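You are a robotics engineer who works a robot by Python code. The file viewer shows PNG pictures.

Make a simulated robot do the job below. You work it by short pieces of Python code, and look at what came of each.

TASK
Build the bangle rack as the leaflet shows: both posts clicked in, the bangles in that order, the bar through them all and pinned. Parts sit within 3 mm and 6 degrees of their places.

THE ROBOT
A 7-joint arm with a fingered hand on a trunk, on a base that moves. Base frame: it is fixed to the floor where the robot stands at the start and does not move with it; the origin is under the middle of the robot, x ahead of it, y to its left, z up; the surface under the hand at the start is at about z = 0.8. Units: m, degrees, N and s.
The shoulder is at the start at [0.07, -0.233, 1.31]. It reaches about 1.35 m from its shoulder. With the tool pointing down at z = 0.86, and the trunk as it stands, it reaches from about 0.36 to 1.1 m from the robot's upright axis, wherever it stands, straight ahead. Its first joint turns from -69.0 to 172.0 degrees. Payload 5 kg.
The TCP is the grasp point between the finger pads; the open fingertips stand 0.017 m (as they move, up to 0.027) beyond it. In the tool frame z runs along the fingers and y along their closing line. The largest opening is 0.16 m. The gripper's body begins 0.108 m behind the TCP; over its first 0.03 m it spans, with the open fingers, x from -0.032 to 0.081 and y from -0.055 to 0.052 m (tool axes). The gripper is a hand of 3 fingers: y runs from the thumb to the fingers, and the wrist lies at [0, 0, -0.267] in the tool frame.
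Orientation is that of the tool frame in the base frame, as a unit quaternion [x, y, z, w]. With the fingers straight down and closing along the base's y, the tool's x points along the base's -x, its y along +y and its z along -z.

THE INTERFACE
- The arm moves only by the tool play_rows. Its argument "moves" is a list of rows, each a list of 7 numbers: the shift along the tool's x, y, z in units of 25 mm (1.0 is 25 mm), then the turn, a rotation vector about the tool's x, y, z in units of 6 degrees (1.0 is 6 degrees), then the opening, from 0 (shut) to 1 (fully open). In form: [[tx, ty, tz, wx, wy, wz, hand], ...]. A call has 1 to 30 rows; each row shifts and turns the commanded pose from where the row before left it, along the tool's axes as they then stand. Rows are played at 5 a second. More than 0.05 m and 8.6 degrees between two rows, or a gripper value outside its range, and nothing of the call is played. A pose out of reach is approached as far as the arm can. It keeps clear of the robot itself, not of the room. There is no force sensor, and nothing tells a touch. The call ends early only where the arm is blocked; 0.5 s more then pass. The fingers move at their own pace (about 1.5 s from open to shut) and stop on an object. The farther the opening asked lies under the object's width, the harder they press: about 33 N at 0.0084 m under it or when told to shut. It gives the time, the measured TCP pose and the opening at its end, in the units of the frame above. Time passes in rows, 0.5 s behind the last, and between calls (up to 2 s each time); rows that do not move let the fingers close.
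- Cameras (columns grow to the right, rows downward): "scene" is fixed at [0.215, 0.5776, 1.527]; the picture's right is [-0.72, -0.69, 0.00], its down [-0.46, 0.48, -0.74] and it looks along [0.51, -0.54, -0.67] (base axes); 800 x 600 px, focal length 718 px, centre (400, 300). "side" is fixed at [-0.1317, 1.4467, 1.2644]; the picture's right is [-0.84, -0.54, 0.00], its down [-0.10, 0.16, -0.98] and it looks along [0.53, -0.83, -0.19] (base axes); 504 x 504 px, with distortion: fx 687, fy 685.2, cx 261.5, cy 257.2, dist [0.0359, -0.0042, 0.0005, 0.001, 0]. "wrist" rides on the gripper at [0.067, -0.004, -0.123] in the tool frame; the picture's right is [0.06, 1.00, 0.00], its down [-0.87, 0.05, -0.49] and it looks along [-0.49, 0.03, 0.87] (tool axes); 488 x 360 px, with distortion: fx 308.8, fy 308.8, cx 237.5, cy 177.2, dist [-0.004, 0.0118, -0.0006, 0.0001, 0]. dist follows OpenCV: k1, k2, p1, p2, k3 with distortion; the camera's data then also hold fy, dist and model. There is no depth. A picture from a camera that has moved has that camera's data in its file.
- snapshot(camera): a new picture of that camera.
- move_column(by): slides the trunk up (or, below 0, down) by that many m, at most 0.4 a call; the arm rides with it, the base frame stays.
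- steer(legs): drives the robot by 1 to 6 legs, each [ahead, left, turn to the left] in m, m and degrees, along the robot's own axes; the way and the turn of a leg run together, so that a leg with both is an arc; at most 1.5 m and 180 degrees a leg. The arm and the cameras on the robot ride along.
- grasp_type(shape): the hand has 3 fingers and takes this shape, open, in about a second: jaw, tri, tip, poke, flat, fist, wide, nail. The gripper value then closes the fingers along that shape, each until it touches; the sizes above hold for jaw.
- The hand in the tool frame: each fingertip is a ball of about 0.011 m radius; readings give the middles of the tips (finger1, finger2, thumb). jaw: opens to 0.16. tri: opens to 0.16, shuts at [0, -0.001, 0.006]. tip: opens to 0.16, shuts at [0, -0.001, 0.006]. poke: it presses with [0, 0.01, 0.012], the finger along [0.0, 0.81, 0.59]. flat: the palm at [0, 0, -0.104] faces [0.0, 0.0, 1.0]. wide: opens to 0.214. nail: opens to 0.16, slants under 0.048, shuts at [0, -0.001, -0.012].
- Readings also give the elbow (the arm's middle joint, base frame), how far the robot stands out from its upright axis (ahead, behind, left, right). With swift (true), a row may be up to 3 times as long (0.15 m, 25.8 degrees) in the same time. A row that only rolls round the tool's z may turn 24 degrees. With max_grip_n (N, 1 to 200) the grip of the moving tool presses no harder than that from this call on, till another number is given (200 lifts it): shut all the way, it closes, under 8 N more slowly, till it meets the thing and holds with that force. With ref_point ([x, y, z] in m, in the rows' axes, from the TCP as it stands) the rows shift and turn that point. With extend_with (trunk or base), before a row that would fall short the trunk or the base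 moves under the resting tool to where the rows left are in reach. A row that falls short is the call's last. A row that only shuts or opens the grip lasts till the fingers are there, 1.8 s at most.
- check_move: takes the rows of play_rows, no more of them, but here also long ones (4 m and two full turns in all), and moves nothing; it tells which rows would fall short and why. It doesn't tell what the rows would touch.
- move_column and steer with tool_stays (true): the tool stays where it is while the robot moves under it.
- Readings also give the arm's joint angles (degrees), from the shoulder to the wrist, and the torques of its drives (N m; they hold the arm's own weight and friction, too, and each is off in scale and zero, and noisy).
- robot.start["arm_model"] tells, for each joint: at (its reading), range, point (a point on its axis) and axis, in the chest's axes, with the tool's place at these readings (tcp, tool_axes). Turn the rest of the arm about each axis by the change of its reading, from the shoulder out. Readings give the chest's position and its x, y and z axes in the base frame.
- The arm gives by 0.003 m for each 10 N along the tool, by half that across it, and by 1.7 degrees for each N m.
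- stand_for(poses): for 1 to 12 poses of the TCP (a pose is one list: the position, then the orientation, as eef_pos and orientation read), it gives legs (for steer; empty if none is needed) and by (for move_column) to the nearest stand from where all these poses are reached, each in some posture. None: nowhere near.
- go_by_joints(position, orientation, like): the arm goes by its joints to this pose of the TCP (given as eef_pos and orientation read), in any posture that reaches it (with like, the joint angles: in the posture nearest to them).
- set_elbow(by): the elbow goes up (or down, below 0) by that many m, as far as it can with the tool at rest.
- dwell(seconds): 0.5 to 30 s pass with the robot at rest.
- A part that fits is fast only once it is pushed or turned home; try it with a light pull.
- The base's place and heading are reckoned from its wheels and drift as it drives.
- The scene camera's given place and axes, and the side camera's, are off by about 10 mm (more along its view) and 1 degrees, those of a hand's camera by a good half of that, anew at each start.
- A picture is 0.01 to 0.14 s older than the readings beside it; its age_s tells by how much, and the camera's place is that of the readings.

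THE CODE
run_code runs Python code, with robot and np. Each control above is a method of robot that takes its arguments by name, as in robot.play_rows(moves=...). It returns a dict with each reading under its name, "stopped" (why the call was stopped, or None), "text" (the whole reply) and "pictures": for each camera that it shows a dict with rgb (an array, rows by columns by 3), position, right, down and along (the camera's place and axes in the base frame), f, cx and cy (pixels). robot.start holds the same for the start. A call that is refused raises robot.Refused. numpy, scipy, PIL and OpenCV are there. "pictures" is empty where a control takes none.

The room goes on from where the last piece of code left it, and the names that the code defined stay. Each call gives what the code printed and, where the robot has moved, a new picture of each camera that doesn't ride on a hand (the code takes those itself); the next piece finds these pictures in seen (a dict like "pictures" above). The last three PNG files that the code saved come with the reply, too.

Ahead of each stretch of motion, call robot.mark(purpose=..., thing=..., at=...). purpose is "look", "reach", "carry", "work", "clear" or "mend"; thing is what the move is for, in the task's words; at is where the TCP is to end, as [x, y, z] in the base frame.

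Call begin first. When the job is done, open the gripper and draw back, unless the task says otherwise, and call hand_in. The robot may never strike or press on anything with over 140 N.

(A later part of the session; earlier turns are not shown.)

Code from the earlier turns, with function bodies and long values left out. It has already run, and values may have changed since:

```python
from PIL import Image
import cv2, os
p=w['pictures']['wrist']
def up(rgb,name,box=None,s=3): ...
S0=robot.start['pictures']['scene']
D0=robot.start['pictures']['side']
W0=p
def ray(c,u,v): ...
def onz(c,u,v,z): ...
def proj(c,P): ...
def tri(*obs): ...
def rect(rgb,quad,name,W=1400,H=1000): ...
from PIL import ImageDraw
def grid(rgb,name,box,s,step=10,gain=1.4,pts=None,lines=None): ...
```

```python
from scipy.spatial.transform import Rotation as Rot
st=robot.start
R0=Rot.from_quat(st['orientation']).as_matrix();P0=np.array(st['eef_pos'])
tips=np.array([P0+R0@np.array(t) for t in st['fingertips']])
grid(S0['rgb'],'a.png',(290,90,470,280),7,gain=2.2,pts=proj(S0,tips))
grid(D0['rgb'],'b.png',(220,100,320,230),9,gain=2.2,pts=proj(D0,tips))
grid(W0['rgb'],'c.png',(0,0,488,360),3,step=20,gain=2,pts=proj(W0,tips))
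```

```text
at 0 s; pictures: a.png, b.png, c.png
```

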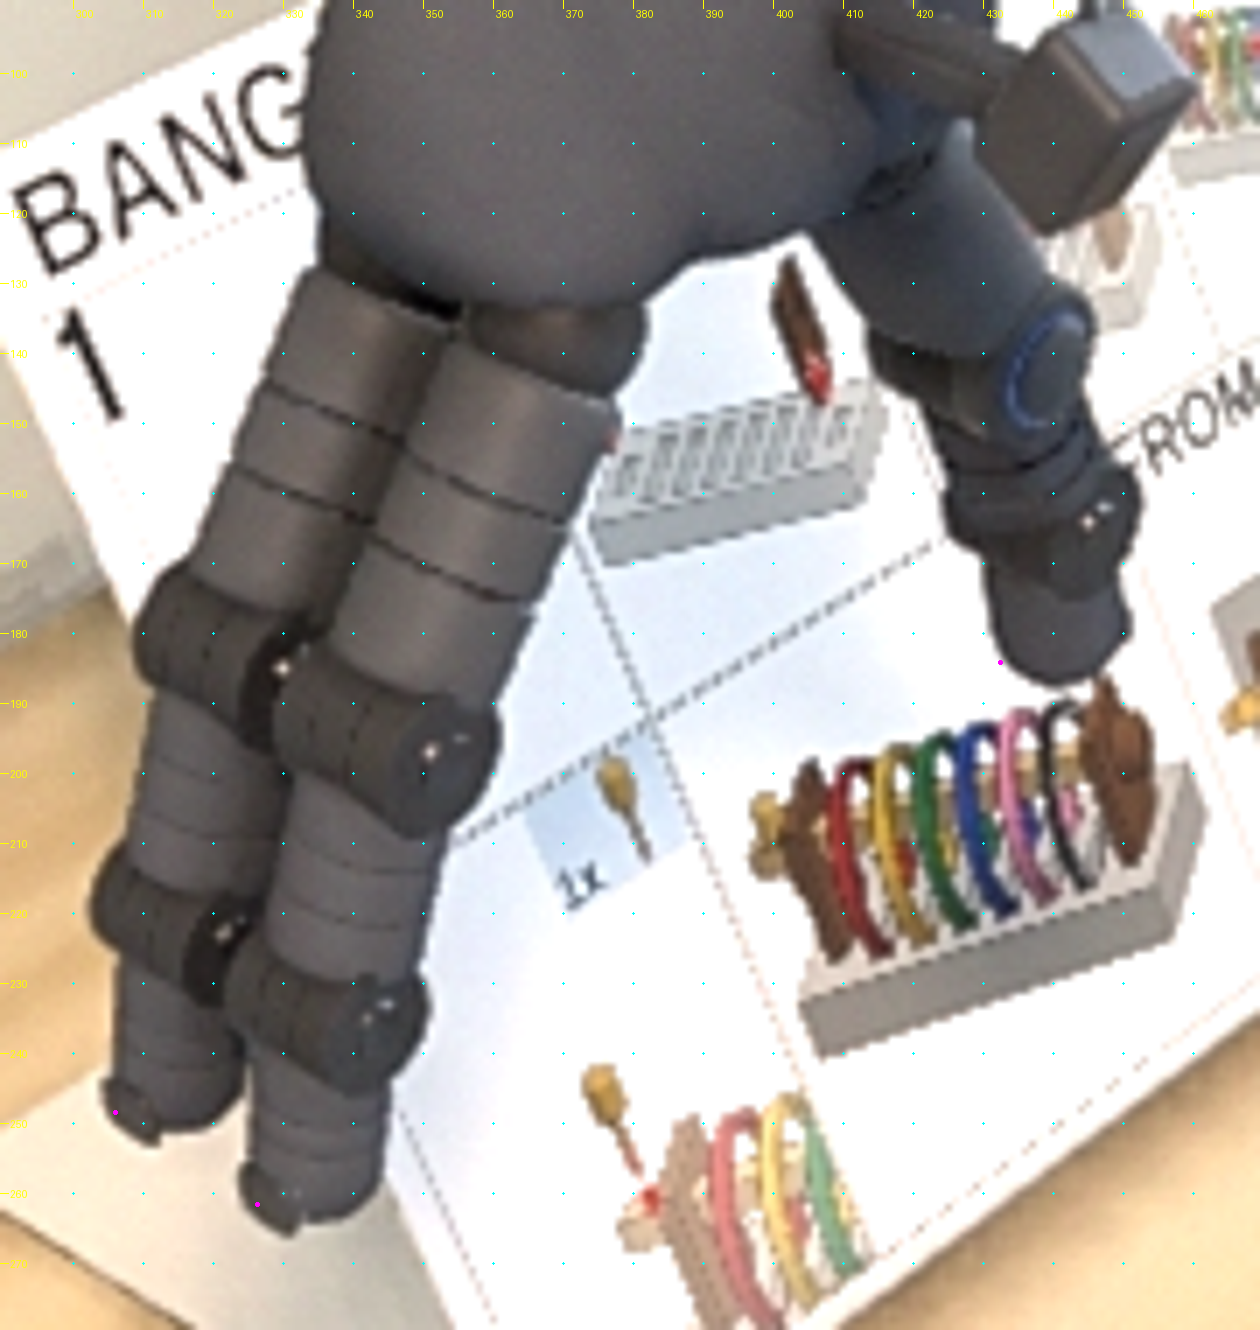

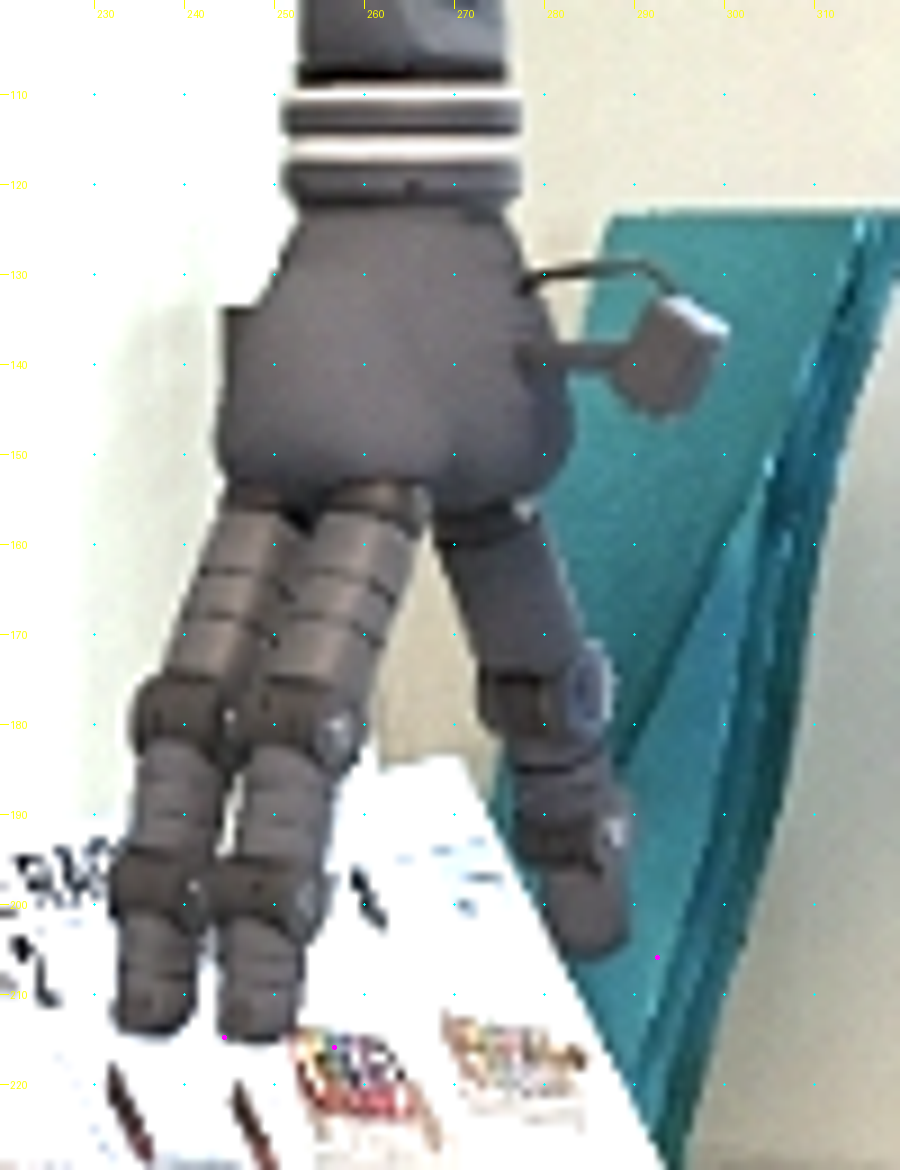

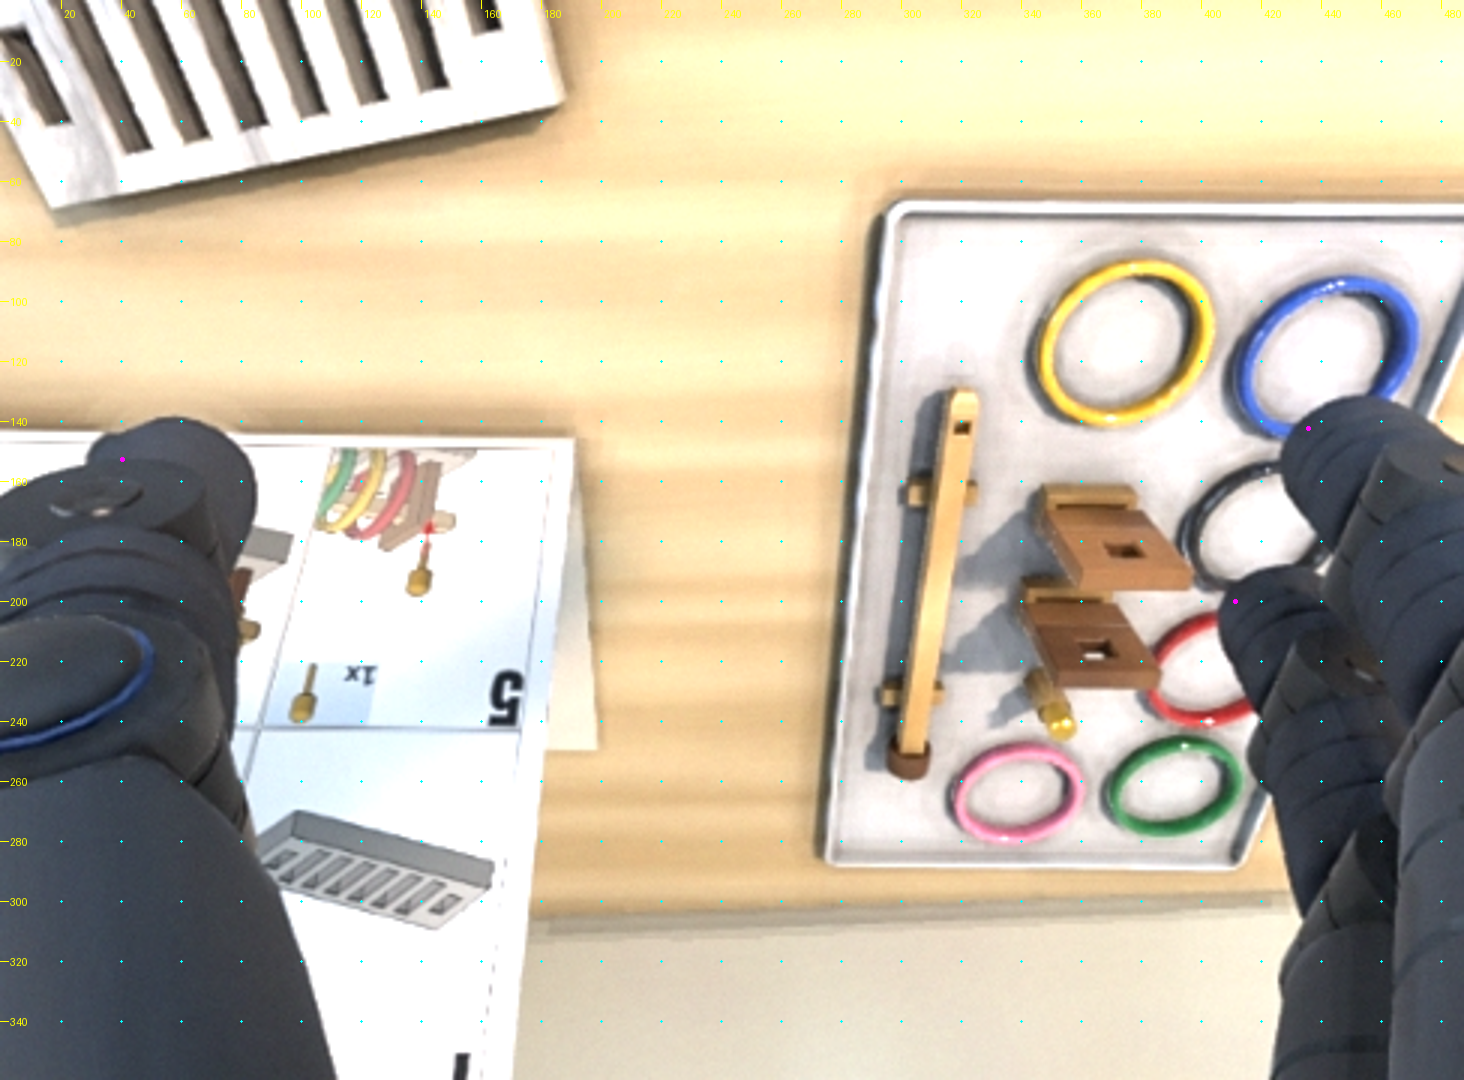

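```python
from scipy.optimize import least_squares
def camR(c): 
    M=np.stack([c['right'],c['down'],c['along']],1); U,_,Vt=np.linalg.svd(M); return U@Vt
def fix(c,d):
    # d: 3 shift (camera axes), 3 rotvec (camera axes)
    R=camR(c); c2=dict(c); c2['position']=np.array(c['position'])+R@d[:3]
    R2=R@Rot.from_rotvec(d[3:6]).as_matrix()
    c2['right'],c2['down'],c2['along']=R2[:,0],R2[:,1],R2[:,2]
    return c2
VIEWS={'S':('scene',S0),'D':('side',D0),'W0':('wrist',W0)}
OBS={
'bA':{'S':(441.7,347.5),'D':(292.8,303.2),'W0':(185.5,34.5)},
'bB':{'S':(498.0,370.0),'D':(326.6,305.8)},
'bC':{'S':(553.2,284.0),'D':(343.7,287.5)},
'bD':{'S':(502.0,265.5),'D':(312.3,284.6),'W0':(16.7,69.0)},
'bA0':{'S':(441.8,359.8),'D':(293,313.8)},
'bB0':{'S':(497.5,382.3),'D':(326.6,316)},
'sNa':{'S':(463.2,348.8),'W0':(167.3,9.7)},
'sNb':{'S':(467.0,343.8),'W0':(157.0,12.0)},
'sFa':{'S':(512.3,280.2),'W0':(23.8,40.7)},
'sFb':{'S':(514.8,275.8),'W0':(14.7,41.8)},
'sFd':{'S':(531.5,287.2),'W0':(7.7,8.0)},
'p1a':{'S':(200.8,364.5),'W0':(394.5,196),'D':(167.2,300.3)},
'p1b':{'S':(230,345.3),'W0':(359,196)},
'p1c':{'S':(235,349.5),'W0':(360.5,189.8),'D':(182.5,296.6)},
'p1d':{'S':(205,369.3),'W0':(397.5,190)},
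'p2a':{'S':(175.7,346),'W0':(384.5,229),'D':(148.3,297.4)},
'p2b':{'S':(204,328),'W0':(351,229)},
'p2c':{'S':(209,331),'W0':(352,223),'D':(164,293.6)},
'p2d':{'S':(180,350),'W0':(386.7,223.5)},
'barhole':{'S':(288.3,370.5),'W0':(320.2,142.1),'D':(210,313.5)},
'pintop':{'S':(171.8,334.5),'W0':(353.8,242),'D':(137.7,304.5)},
'lfBL':{'S':(368.5,310),'W0':(191,145.5),'D':(243,304.5)},
'lfTL':{'S':(281,116.5),'D':(191.2,197.8)},
'lfTR':{'S':(471.3,24.3),'D':(270.5,183.8)},
'lfBR':{'S':(528,190),'D':(313.7,271.3)},
'lffoot':{'S':(281.3,257.5),'W0':(198.5,249.3),'D':(181.5,296.8)},
}
KNOWN=[(tips[0],{'S':(334.5,254.5),'D':(248.6,210.5),'W0':(451,156)}),
       (tips[1],{'S':(315,242),'D':(236.8,209.6),'W0':(428,210)}),
       (tips[2],{'S':(440.5,177.5),'D':(284.5,201.2),'W0':(59,164)})]
CI={'scene':0,'side':6,'wrist':12}
def BA(extra=None):
    names=list(OBS)
    X0=[tri(*[(VIEWS[k][1],*uv) for k,uv in OBS[n].items()])[0] for n in names]
    x0=np.r_[np.zeros(18),np.ravel(X0)]
    sp=np.r_[[.008,.008,.015],[.015]*3,[.008,.008,.015],[.015]*3,[.005,.005,.008],[.01]*3]
    def res(x,verbose=False):
        C={k:fix(c,x[CI[t]:CI[t]+6]) for k,(t,c) in VIEWS.items()}
        r=[x[:18]/sp]; X=dict(zip(names,x[18:].reshape(-1,3)))
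        for n in names:
            for k,uv in OBS[n].items():
                e=proj(C[k],X[n])[0]-uv; r.append(e/0.6)
                if verbose and np.linalg.norm(e)>1: print(n,k,e.round(1))
        for P,o in KNOWN:
            for k,uv in o.items():
                e=proj(C[k],P)[0]-uv; r.append(e/(2.5 if VIEWS[k][0]=='wrist' else 1.))
                if verbose: print('tip',k,e.round(1))
        if extra: r.append(extra(X))
        return np.concatenate(r)
    s=least_squares(res,x0,loss='soft_l1',f_scale=2.)
    res(s.x,True)
    return s.x[:18],dict(zip(names,s.x[18:].reshape(-1,3)))
def ex(X):
    z=[X[n][2] for n in['bA','bB','bC','bD','sNa','sNb','sFa','sFb','sFd']]
    z2=[X[n][2] for n in['p1a','p1b','p1c','p1d','p2a','p2b','p2c','p2d']]
    z3=[X[n][2] for n in['bA0','bB0','lfBL','lffoot']]
    return np.r_[(z-np.mean(z))/.0003,(z2-np.mean(z2))/.0003,(z3-np.mean(z3))/.002]
dc,X=BA(ex)
np.set_printoptions(precision=4,suppress=True,linewidth=150)
print(dc.reshape(3,6))
for n in X: print(n,X[n])
```

```text
lffoot D [-1.  -0.5]
tip S [0.2 0.1]
tip D [0.1 0.3]
tip W0 [ 0.8 -2.7]
tip S [-0.6 -0.7]
tip D [-0.3  0.2]
tip W0 [-1.8 -0.4]
tip S [-0.   0.1]
tip D [ 0.2 -0.3]
tip W0 [-0.2  0.3]
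[[-0.0057 -0.0001 -0.0015 -0.0096 -0.0035 -0.0052]
 [ 0.0047  0.0067 -0.0005 -0.003   0.0081  0.005 ]
 [-0.0069 -0.0057 -0.001  -0.004  -0.0055  0.0021]]
bA [0.6458 0.0556 0.8235]
bB [0.5654 0.0348 0.8236]
bC [ 0.6127 -0.1581  0.8235]
bD [ 0.6942 -0.1391  0.8235]
bA0 [0.6452 0.0545 0.7983]
bB0 [0.5644 0.034  0.7992]
sNa [0.6232 0.0371 0.8235]
sNb [0.6259 0.0261 0.8235]
sFa [ 0.6629 -0.1225  0.8235]
sFb [ 0.6651 -0.1328  0.8235]
sFd [ 0.6322 -0.1299  0.8235]
p1a [0.8121 0.3195 0.8689]
p1b [0.814  0.2747 0.8689]
p1c [0.8044 0.2744 0.8688]
p1d [0.8025 0.3203 0.8689]
p2a [0.8636 0.3225 0.8688]
p2b [0.8659 0.2781 0.8688]
p2c [0.8562 0.277  0.8688]
p2d [0.854  0.3226 0.8688]
barhole [0.7634 0.227  0.823 ]
pintop [0.9135 0.3029 0.8401]
lfBL [0.7882 0.0563 0.8004]
lfTL [0.9378 0.0638 1.0625]
lfTR [ 0.955  -0.3531  1.0639]
lfBR [ 0.8048 -0.3584  0.8054]
lffoot [0.9794 0.0659 0.7985]
at 0 s; pictures: none, as the robot has not moved
```

```python
def CC(kind,c): return fix(c,dc[CI[kind]:CI[kind]+6])
S,D,W=CC('scene',S0),CC('side',D0),CC('wrist',W0)
def ortho(c,O,ex_,ey_,rx,ry,ppm=8,name=None,gain=1.4,step=10,lines=None):
    # picture x along ex_, picture y along ey_, mm
    xs=np.arange(rx[0],rx[1],1/ppm);ys=np.arange(ry[0],ry[1],1/ppm)
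    xx,yy=np.meshgrid(xs,ys)
    P=np.array(O)+xx[...,None]*1e-3*np.array(ex_)+yy[...,None]*1e-3*np.array(ey_)
    Q=P.reshape(-1,3)-c['position']; Xc=Q@c['right'];Yc=Q@c['down'];Zc=Q@c['along']
    x=Xc/Zc;y=Yc/Zc;r2=x*x+y*y;k=np.array(c.get('dist',np.zeros(5)))
    f=1+k[0]*r2+k[1]*r2**2+k[4]*r2**3
    u=c['f']*(x*f+2*k[2]*x*y+k[3]*(r2+2*x*x))+c['cx'];v=c.get('fy',c['f'])*(y*f+k[2]*(r2+2*y*y)+2*k[3]*x*y)+c['cy']
    o=cv2.remap(np.asarray(c['rgb']).astype(np.uint8),u.reshape(xx.shape).astype(np.float32),v.reshape(xx.shape).astype(np.float32),cv2.INTER_CUBIC)
    o=np.clip(o*float(gain),0,255).astype(np.uint8)
    im=Image.fromarray(o);d=ImageDraw.Draw(im)
    T=lambda a,b:((a-rx[0])*ppm,(b-ry[0])*ppm)
    if step:
      for a in range(int(np.ceil(rx[0]/step))*step,int(rx[1]),step):
        d.text((T(a,0)[0]+2,2),str(a),fill=(255,255,0))
        for b in range(int(np.ceil(ry[0]/step))*step,int(ry[1]),step):
            x,y=T(a,b);d.ellipse([x-1,y-1,x+1,y+1],fill=(0,255,255))
      for b in range(int(np.ceil(ry[0]/step))*step,int(ry[1]),step): d.text((2,T(0,b)[1]-5),str(b),fill=(255,255,0))
    if lines is not None:
        for L in lines: d.line([T(*q) for q in L],fill=(0,255,0))
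    if name: im.save(name)
    return im
def vstack(ims,name):
    Wd=max(i.width for i in ims);H=sum(i.height for i in ims);o=Image.new('RGB',(Wd,H));y=0
    for i in ims:o.paste(i,(0,y));y+=i.height
    o.save(name)
def hstack(ims,name):
    Wd=sum(i.width for i in ims);H=max(i.height for i in ims);o=Image.new('RGB',(Wd,H));y=0
    for i in ims:o.paste(i,(y,0));y+=i.width
    o.save(name)
BO=np.mean([X[n] for n in['bA','bB','bC','bD']],0)
BU=X['bA']+X['bB']-X['bC']-X['bD'];BU[2]=0;BU/=np.linalg.norm(BU)  # toward +y end
BV=np.array([BU[1],-BU[0],0]);print(BO,BU,BV)
vstack([ortho(c,BO,BU,BV,(-110,110),(-50,50),6) for c in(S,W)],'a.png')
ortho(S,[0,0,.807],[0,1,0],[1,0,0],(160,460),(660,1030),3.5,'b.png',step=20)
ortho(W,[0,0,.807],[0,1,0],[1,0,0],(160,460),(660,1030),3.5,'c.png',step=20)
```

```text
[ 0.6295 -0.0517  0.8235] [-0.2399  0.9708  0.    ] [0.9708 0.2399 0.    ]
at 0 s; pictures: a.png, b.png, c.png
```

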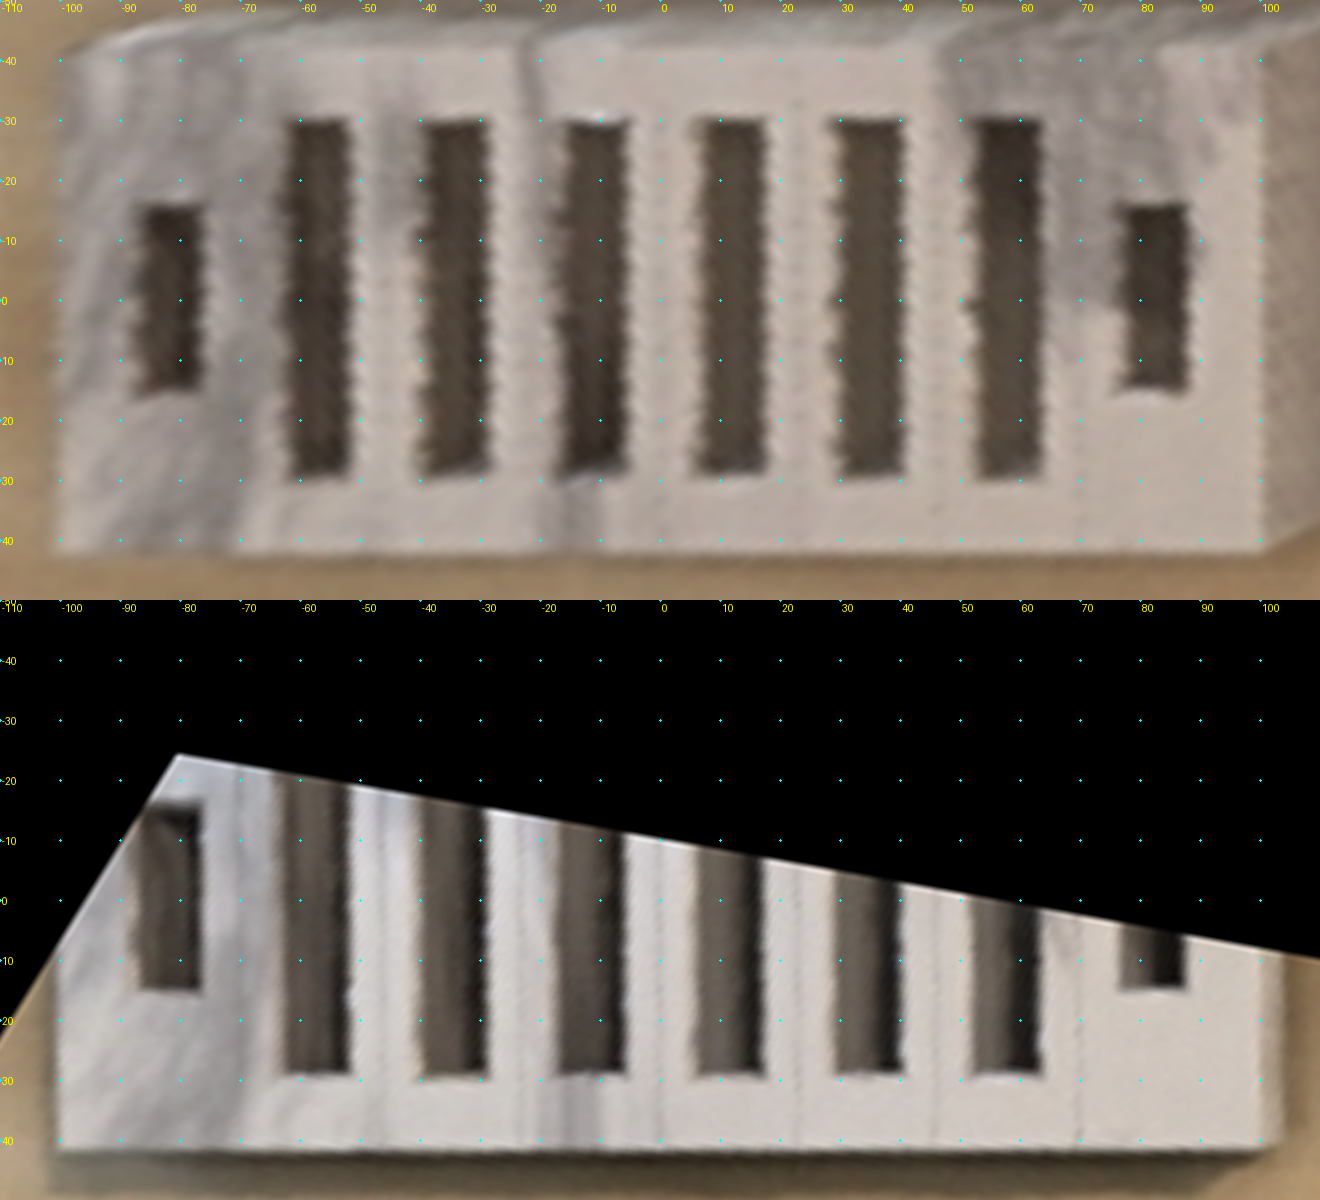

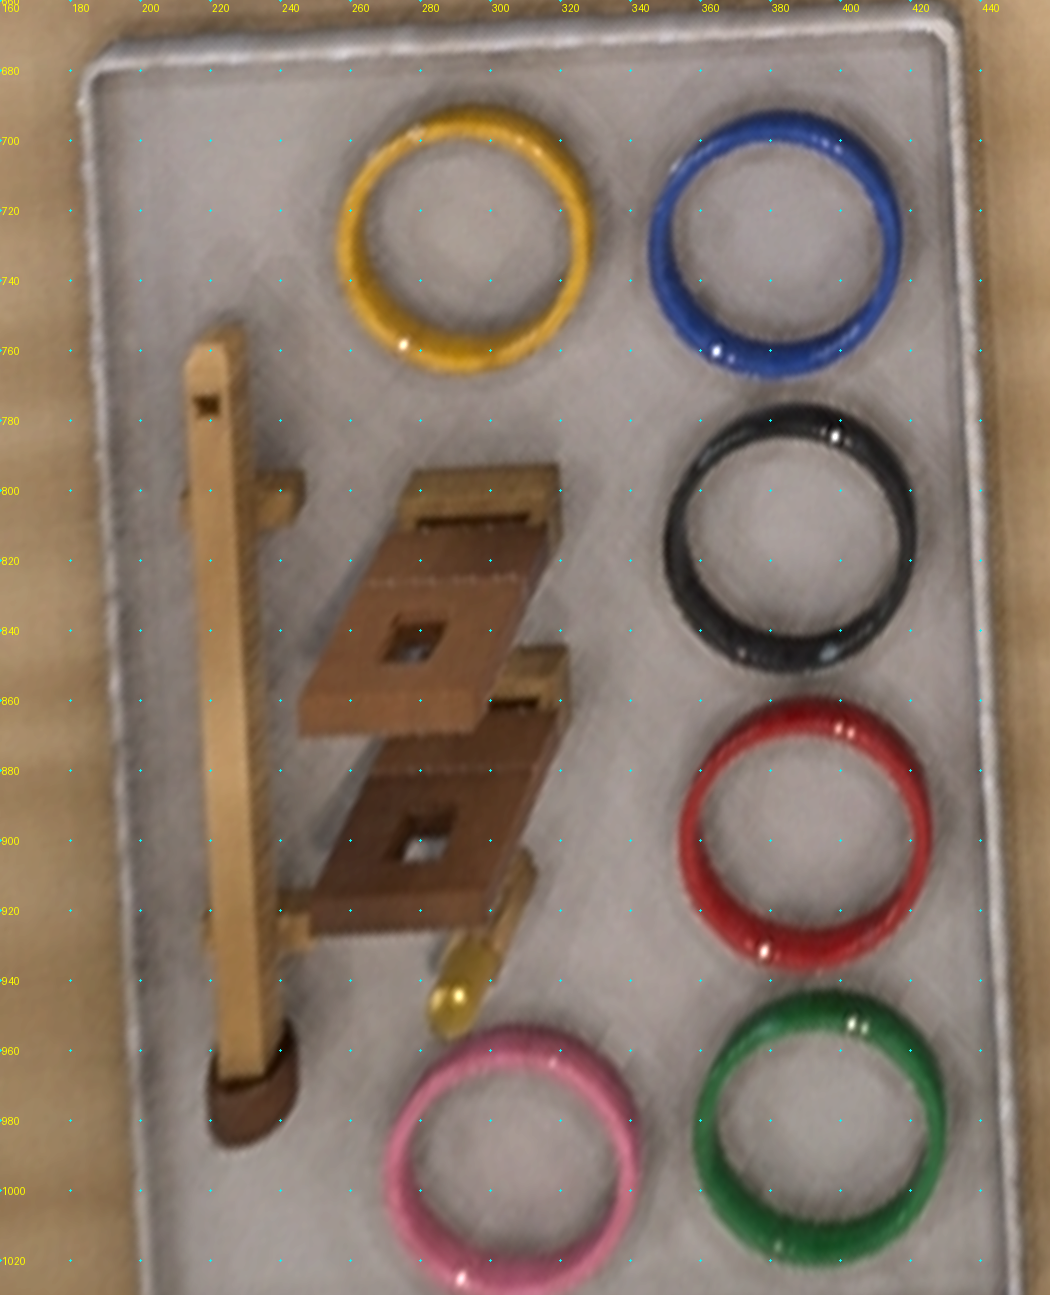

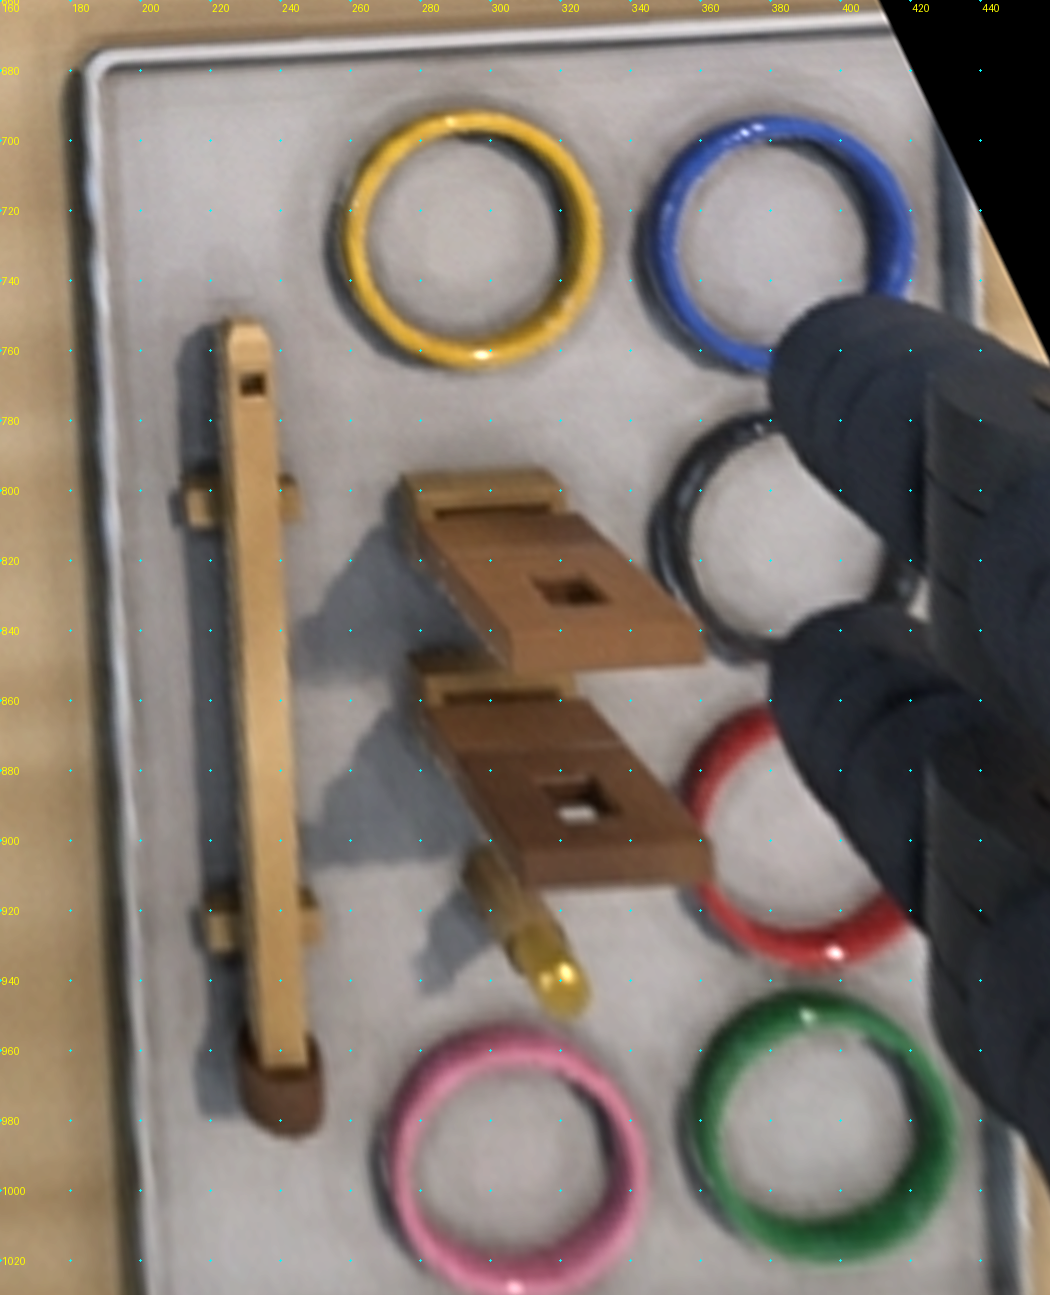

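```python
ang=np.radians(-2.6)
TX=np.array([np.cos(np.radians(2.6)),np.sin(np.radians(2.6)),0]);TY=np.array([-TX[1],TX[0],0]);Z=np.array([0,0,1.])
O1=(X['p1c']+X['p1d'])/2;O2=(X['p2c']+X['p2d'])/2
hstack([ortho(c,O1,TY,-Z,(-32,32),(-8,75),8) for c in (S,W,D)],'a.png')
hstack([ortho(c,O2,TY,-Z,(-32,32),(-8,75),8) for c in (S,W,D)],'b.png')
vstack([ortho(c,X['barhole'],TX,TY,(-25,220),(-20,20),6) for c in (S,W)]+[ortho(c,X['barhole']+TY*.006,TX,-Z,(-25,220),(-12,28),6) for c in (S,D)],'c.png')
```

```text
at 0 s; pictures: a.png, b.png, c.png
```

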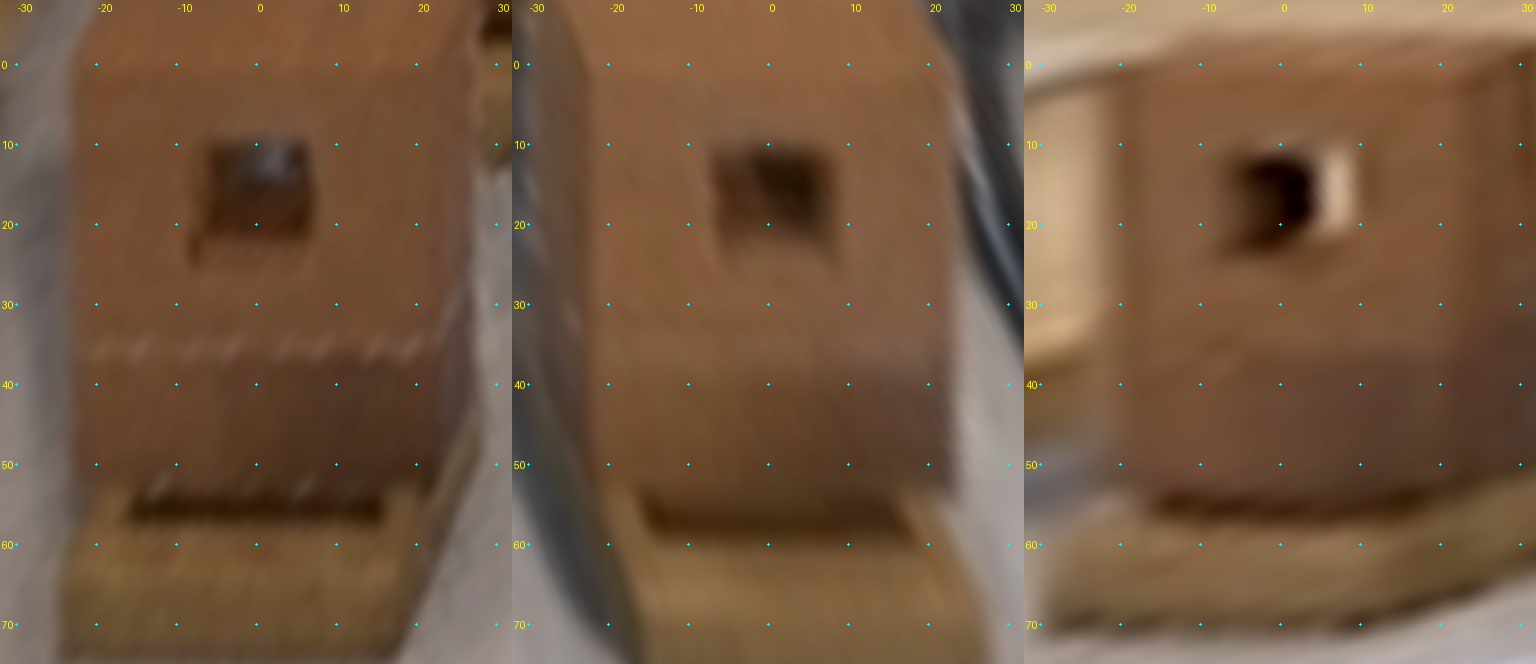

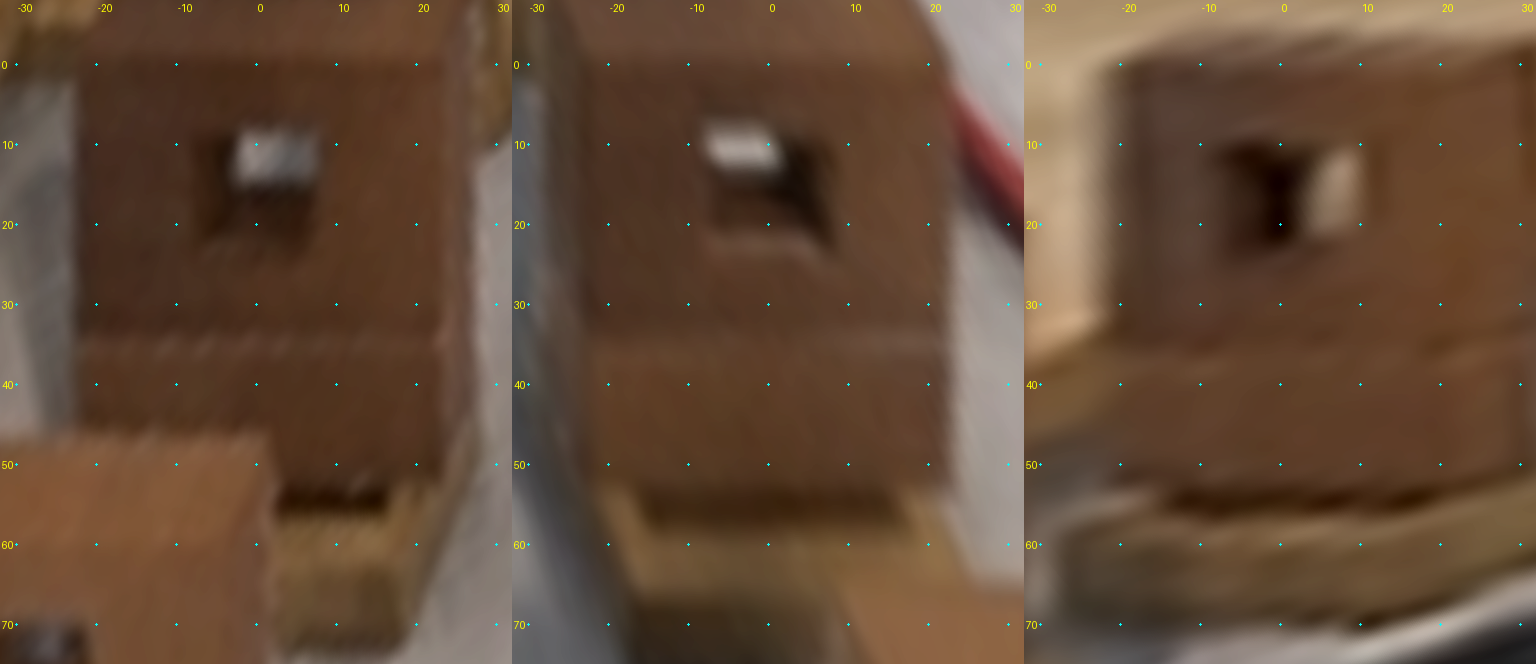

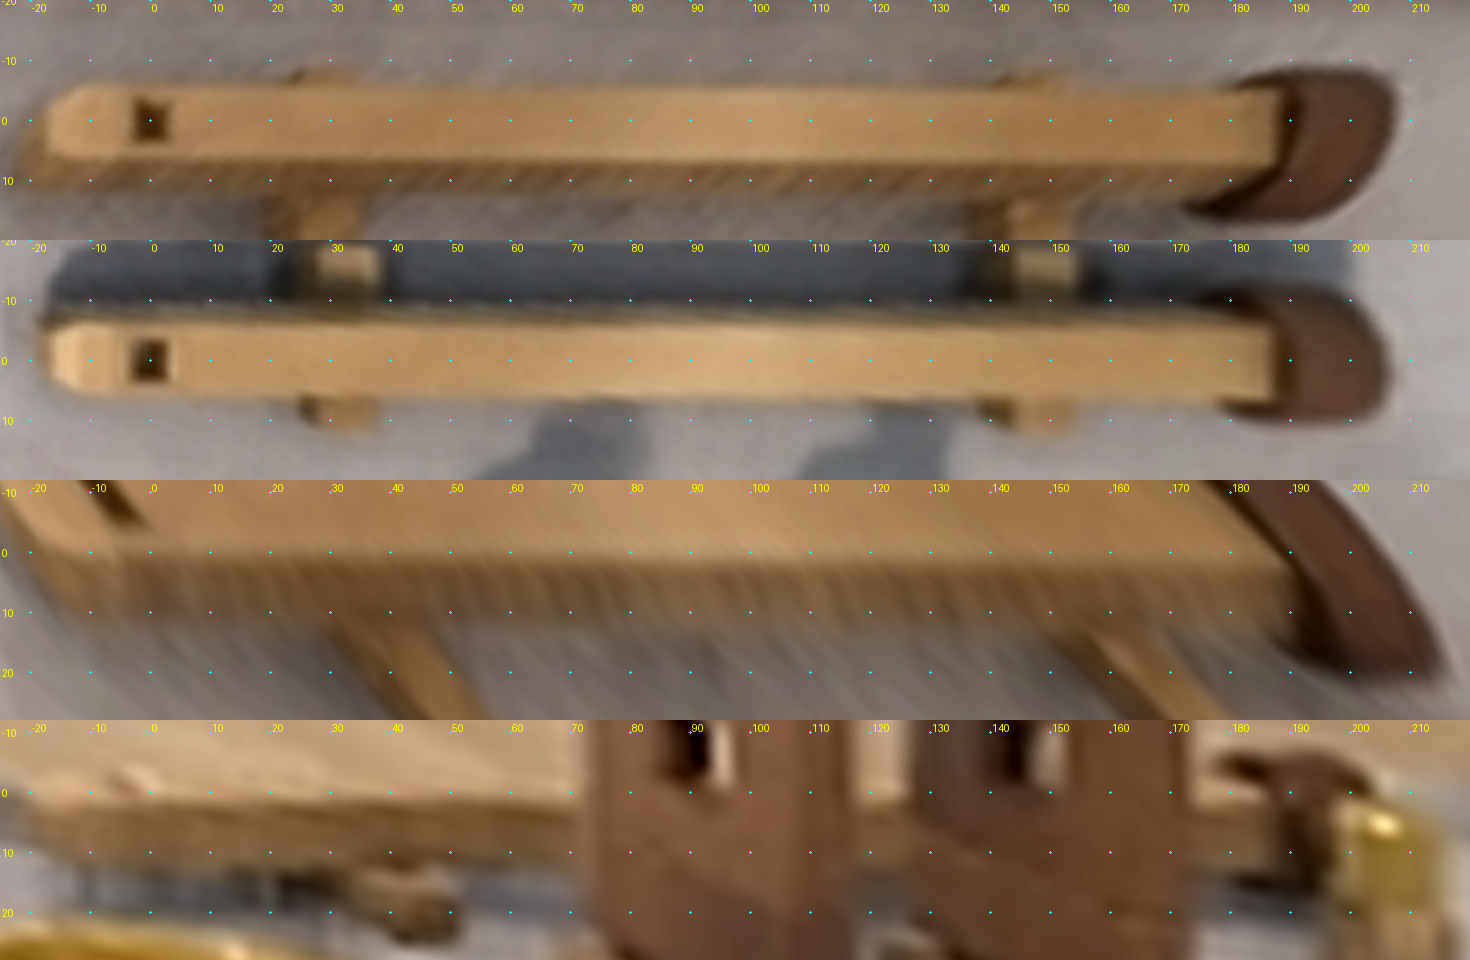

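```python
from scipy import ndimage as ndi
def ringpts(c,cen,n,Rm,a,b,N=72):
    # silhouette points (outer, inner) of an oval-section torus, with image normals
    n=np.array(n,float);n/=np.linalg.norm(n)
    e1=np.cross(n,[0.3,0.9,0.1]);e1/=np.linalg.norm(e1);e2=np.cross(n,e1)
    t=np.linspace(0,2*np.pi,N,endpoint=False)
    r=np.cos(t)[:,None]*e1+np.sin(t)[:,None]*e2
    C=cen+Rm*r; out=[]
    for sg in(1,-1):
        P=C.copy()
        for it in range(2):
            v=P-c['position'];vr=(v*r).sum(1);vn=v@n
            nr,nn=-vn,vr; L=np.hypot(nr,nn);nr=nr/L;nn=nn/L
            s=np.sign(nr)*sg;nr=nr*s;nn=nn*s
            k=np.sqrt((a*nr)**2+(b*nn)**2)
            P=C+(a*a*nr/k)[:,None]*r+(b*b*nn/k)[:,None]*n
        Nn=nr[:,None]*r+nn[:,None]*n
        uv=proj(c,P); tg=np.roll(uv,-1,0)-np.roll(uv,1,0); m=np.stack([tg[:,1],-tg[:,0]],1);m/=np.linalg.norm(m,axis=1)[:,None]
        m*=np.sign((m*(proj(c,P+Nn*1e-3)-uv)).sum(1))[:,None]
        out.append((uv,m))
    return np.vstack([o[0] for o in out]),np.vstack([o[1] for o in out])
def score(rgb,col):
    a=np.asarray(rgb).astype(float);r,g,b=a[...,0],a[...,1],a[...,2]
    return {'red':r-g,'yellow':(r+g)/2-b,'green':g-r,'blue':b-r,'pink':r-g,'black':-(r+g+b)/3}[col]
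def edges(sc,uv,m,L=3.,thr=3):
    s=np.arange(-L,L+.01,.25)
    Q=uv[:,None]+s[None,:,None]*m[:,None]
    val=ndi.map_coordinates(sc,[Q[...,1],Q[...,0]],order=3,mode='nearest')
    g=-ndi.gaussian_filter1d(val,2,axis=1,order=1,mode='nearest')*4
    i=g.argmax(1);ok=(i>0)&(i<len(s)-1)&(g.max(1)>thr)
    i=np.clip(i,1,len(s)-2);k=np.arange(len(i));y0,y1,y2=g[k,i-1],g[k,i],g[k,i+1]
    off=s[i]+.25*.5*(y0-y2)/np.where(abs(y0-2*y1+y2)>1e-9,y0-2*y1+y2,1)
    return uv+off[:,None]*m,ok
RINGS={'blue':[.729,.381],'black':[.813,.386],'red':[.898,.390],'green':[.982,.394],'yellow':[.728,.293],'pink':[.992,.307]}
x=np.r_[.0325,.003,.0045,.807,np.ravel(list(RINGS.values()))]
use=[(col,c) for col in RINGS for c in (S,W) if not(c is W and col in('black','red','blue'))]
cols=list(RINGS)
def mod(x,col,c):
    i=cols.index(col);return ringpts(c,np.r_[x[4+2*i:6+2*i],x[3]],Z,x[0],x[1],x[2])
for it in range(4):
    E=[edges(score(c['rgb'],col),*mod(x,col,c),L=2.5) for col,c in use]
    def r(x):
        o=[]
        for (col,c),(q,ok) in zip(use,E):
            uv,m=mod(x,col,c);o.append(((uv-q)*m).sum(1)[ok])
        return np.concatenate(o)
    s=least_squares(r,x,loss='soft_l1',f_scale=.3,x_scale=1e-3);x=s.x
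print(x[:4],np.std(s.fun));print(dict(zip(cols,x[4:].reshape(-1,2))))
RING=x[:3].copy();RZ=x[3];RINGS=dict(zip(cols,x[4:].reshape(-1,2)))
grid(W0['rgb'],'a.png',(310,80,488,290),6,step=0,pts=np.vstack([mod(x,col,W)[0] for col in cols]))
# room
for n,(u,v) in {'front edge1':(363,595),'front edge2':(595,303),'front corner':(725,139),'whitetray corner':(648,216),'whitetray2':(528,175),'back edge':(150,262),'left edge':(50,590)}.items(): print(n,onz(S,u,v,.799))
print(tri((S,205,522),(D,189,353)),tri((S,354,396),(D,251,321)))
```

```text
[0.0333 0.0023 0.005  0.8083] 0.40327553888200984
{'blue': array([0.7289, 0.3821]), 'black': array([0.8124, 0.3865]), 'red': array([0.8973, 0.3907]), 'green': array([0.9811, 0.3949]), 'yellow': array([0.7274, 0.2939]), 'pink': array([0.9916, 0.3071])}
front edge1 [0.4838 0.3607 0.799 ]
front edge2 [ 0.5565 -0.1916  0.799 ]
front corner [ 0.6355 -0.7882  0.799 ]
whitetray corner [ 0.6126 -0.4461  0.799 ]
whitetray2 [ 0.8395 -0.4072  0.799 ]
back edge [1.1209 0.2197 0.799 ]
left edge [0.7226 0.5838 0.799 ]
(array([0.6688, 0.4275, 0.8056]), [0.0007, 0.0007]) (array([0.6785, 0.1888, 0.8089]), [0.0003, 0.0003])
at 0 s; pictures: a.png
```

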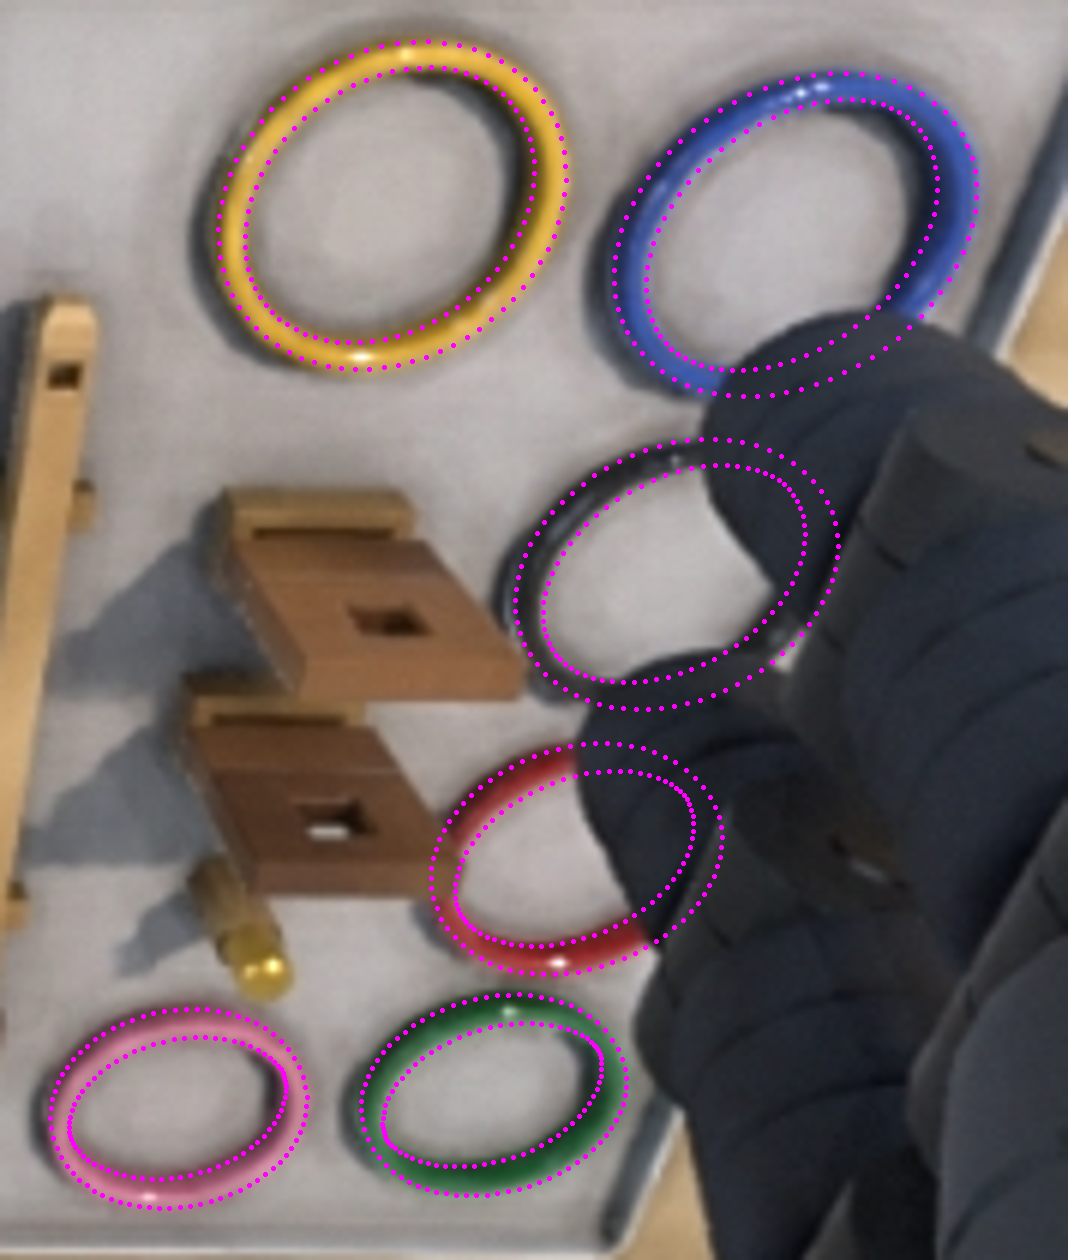

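```python
AM=robot.start['arm_model']
Q0=np.array(AM['at']);PT=np.array(AM['point']);AX=np.array(AM['axis']);AX/=np.linalg.norm(AX,axis=1)[:,None]
RG=np.array(AM['range'])
TA=np.array(AM['tool_axes']).T
def fk(q,chest=np.array([0.0074,-0.0021,1.3097]),CR=np.array(robot.start['chest axes']).T):
    R=np.eye(3);t=np.zeros(3);pts=[]
    for i in range(7):
        pts.append(R@PT[i]+t)
        Ri=Rot.from_rotvec(AX[i]*np.radians(q[i]-Q0[i])).as_matrix()
        t=t+R@(PT[i]-Ri@PT[i]);R=R@Ri
    return CR@(R@np.array(AM['tcp'])+t)+chest,CR@R@TA,np.array(pts)@CR.T+chest
print(fk(Q0)[:2])
RD=np.diag([-1.,1,-1])
def Rz(a): return Rot.from_euler('z',a,degrees=True).as_matrix()
def Ry(a): return Rot.from_euler('y',a,degrees=True).as_matrix()
def Rx(a): return Rot.from_euler('x',a,degrees=True).as_matrix()
def down(psi,tilt=0):
    # tilt>0: hand leans to the camera side (camera underneath)
    return Rz(psi)@RD@Ry(-tilt)
print(down(0,45))
def ik(P,R,q0=None,chest=np.array([0.0074,-0.0021,1.3097]),CR=np.eye(3),w=.02):
    q0=Q0 if q0 is None else np.array(q0)
    mid=RG.mean(1);hw=(RG[:,1]-RG[:,0])/2
    def r(q):
        p,Rr,_=fk(q,chest,CR)
        return np.r_[(p-P)*100,Rot.from_matrix(Rr@R.T).as_rotvec()*30,((q-mid)/hw)**3*w*5]
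    s=least_squares(r,np.clip(q0,RG[:,0]+1,RG[:,1]-1),bounds=(RG[:,0],RG[:,1]))
    return s.x,np.linalg.norm(s.fun[:3])*10,np.degrees(np.linalg.norm(s.fun[3:6])/30)
def show(n,P,R,chest,q7=None,CR=np.eye(3)):
    best=None
    for s7 in([-120,0,120] if q7 is None else [q7]):
        q0=Q0.copy();q0[6]=s7
        q,e1,e2=ik(np.array(P),R,q0,np.array(chest),CR)
        if best is None or e1+e2<best[1]+best[2]-.01: best=(q,e1,e2)
    q,e1,e2=best
    print(n.ljust(22),q.round(0),round(e1,1),round(e2,1),'elbow',fk(q,np.array(chest),CR)[2][3].round(2))
for ch in([0.0074,-0.0021,1.3097],[0.05,0.3,1.3097]):
    print('chest',ch)
    show('post pick',[.808,.297,.86],down(92.6),ch)
    show('post2 pick',[.86,.3,.86],down(92.6),ch)
    show('post place',BO+BU*.082+Z*.04,down(193.9),ch)
    show('post place',BO-BU*.082+Z*.04,down(193.9),ch)
    show('placeA (hand -BU)',BO+Z*.03,down(-76,-45),ch)
    show('placeB (hand +BU)',BO+Z*.03,down(104,-45),ch)
    for col in('blue','green'):
        for e in(50,130,180,230,310):
            show(f'{col} e{e}',[*RINGS[col],.82],down(e-180,45),ch)
```

```text
(array([0.6793, 0.1243, 1.0763]), array([[-1.    , -0.    ,  0.0038],
       [ 0.    ,  1.    , -0.0007],
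       [-0.0038, -0.0007, -1.    ]]))
[[-0.7071  0.      0.7071]
 [ 0.      1.      0.    ]
 [-0.7071  0.     -0.7071]]
chest [0.0074, -0.0021, 1.3097]
post pick              [  97.  -15. -118.   61.  -67.   20.  -15.] 0.0 0.0 elbow [ 0.6  -0.06  1.36]
post2 pick             [  95.  -19. -121.   47.  -68.   25.  -23.] 0.0 0.0 elbow [ 0.59 -0.02  1.34]
post place             [ 104.   15. -119.  115.  -61.    2.  -97.] 0.0 0.0 elbow [ 0.61 -0.35  1.43]
post place             [ 104.   32. -121.  117.  -64.    0. -112.] 0.0 0.0 elbow [ 0.56 -0.5   1.41]
placeA (hand -BU)      [ 68.  50. -84. 111. -53.  16. 135.] 0.0 0.0 elbow [ 0.43 -0.64  1.17]
placeB (hand +BU)      [ 109.  -17. -140.  105.  -78.   13.    4.] 0.0 0.0 elbow [ 0.58 -0.05  1.46]
blue e50               [  91.  -23. -118.   52.  -84.   34. -156.] 95.3 25.8 elbow [0.58 0.02 1.31]
blue e130              [  89.  -23. -114.   70.  -84.  -19.  141.] 56.6 19.8 elbow [0.57 0.02 1.29]
blue e180              [  86.  -22. -113.   79.  -79.  -43.  106.] 0.0 0.0 elbow [0.58 0.01 1.26]
blue e230              [ 57.   6. -79.  95. -43. -48.  -1.] 0.0 0.0 elbow [ 0.55 -0.26  1.01]
blue e310              [  81.   -6. -106.   57.  -51.   41.  -58.] 0.0 0.0 elbow [ 0.62 -0.14  1.22]
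green e50              [  84.  -23. -103.   25.  -84.    5.  172.] 155.5 42.0 elbow [0.57 0.02 1.25]
green e130             [ 58. -23. -66.  41.  -6. -91.  19.] 62.6 10.8 elbow [0.51 0.02 1.06]
green e180             [ 60. -16. -70.  50. -25. -68.   4.] 0.0 0.0 elbow [ 0.54 -0.05  1.06]
green e230             [ 66.  -3. -77.  56. -38. -23. -16.] 0.0 0.0 elbow [ 0.59 -0.16  1.1 ]
green e310             [  77.  -22. -142.    8.    0.   76.  -21.] 53.9 9.0 elbow [ 0.56 -0.    1.17]
chest [0.05, 0.3, 1.3097]
post pick              [ 102.   16. -119.   96.  -63.    9.  -14.] 0.0 0.0 elbow [ 0.65 -0.06  1.4 ]
post2 pick             [ 101.   14. -120.   87.  -63.   12.  -19.] 0.0 0.0 elbow [ 0.66 -0.04  1.4 ]
post place             [ 104.   51. -122.  128.  -68.   -5. -120.] 0.0 0.0 elbow [ 0.49 -0.35  1.39]
post place             [ 104.   65. -120.  118.  -72.   -3. -143.] 0.0 0.0 elbow [ 0.37 -0.43  1.36]
placeA (hand -BU)      [ 73.  73. -92. 106. -59.  33. 111.] 0.0 0.0 elbow [ 0.31 -0.46  1.25]
placeB (hand +BU)      [ 108.   14. -147.  125.  -82.  -13.    3.] 0.0 0.0 elbow [ 0.65 -0.05  1.45]
blue e50               [  98.  -23. -147.   63.  -84.   54. -167.] 9.7 3.1 elbow [0.62 0.31 1.35]
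blue e130              [ 103.  -22. -136.   96.  -82.   -4.  165.] 0.0 0.0 elbow [0.62 0.31 1.4 ]
blue e180              [  99.   -4. -131.  117.  -74.  -48.  127.] 0.0 0.0 elbow [0.67 0.14 1.38]
blue e230              [ 50.  37. -73. 119. -43. -41.  -5.] 0.0 0.0 elbow [ 0.48 -0.24  1.02]
blue e310              [  82.   25. -104.   87.  -53.   35.  -63.] 0.0 0.0 elbow [ 0.63 -0.14  1.23]
green e50              [  91.  -21. -147.   34.  -84.   44.  172.] 61.9 22.1 elbow [0.63 0.29 1.29]
green e130             [  89.  -17. -128.   53.  -84.  -16.  125.] 0.0 0.0 elbow [0.64 0.26 1.28]
green e180             [ 47.  14. -57.  89. -40. -75.   8.] 0.0 0.0 elbow [ 0.54 -0.03  0.95]
green e230             [ 61.  27. -73.  86. -42. -22. -15.] 0.0 0.0 elbow [ 0.57 -0.15  1.07]
green e310             [  86.   -1. -138.   33.  -25.   80.  -55.] 0.0 0.0 elbow [0.67 0.11 1.25]
at 0 s; pictures: none, as the robot has not moved
```

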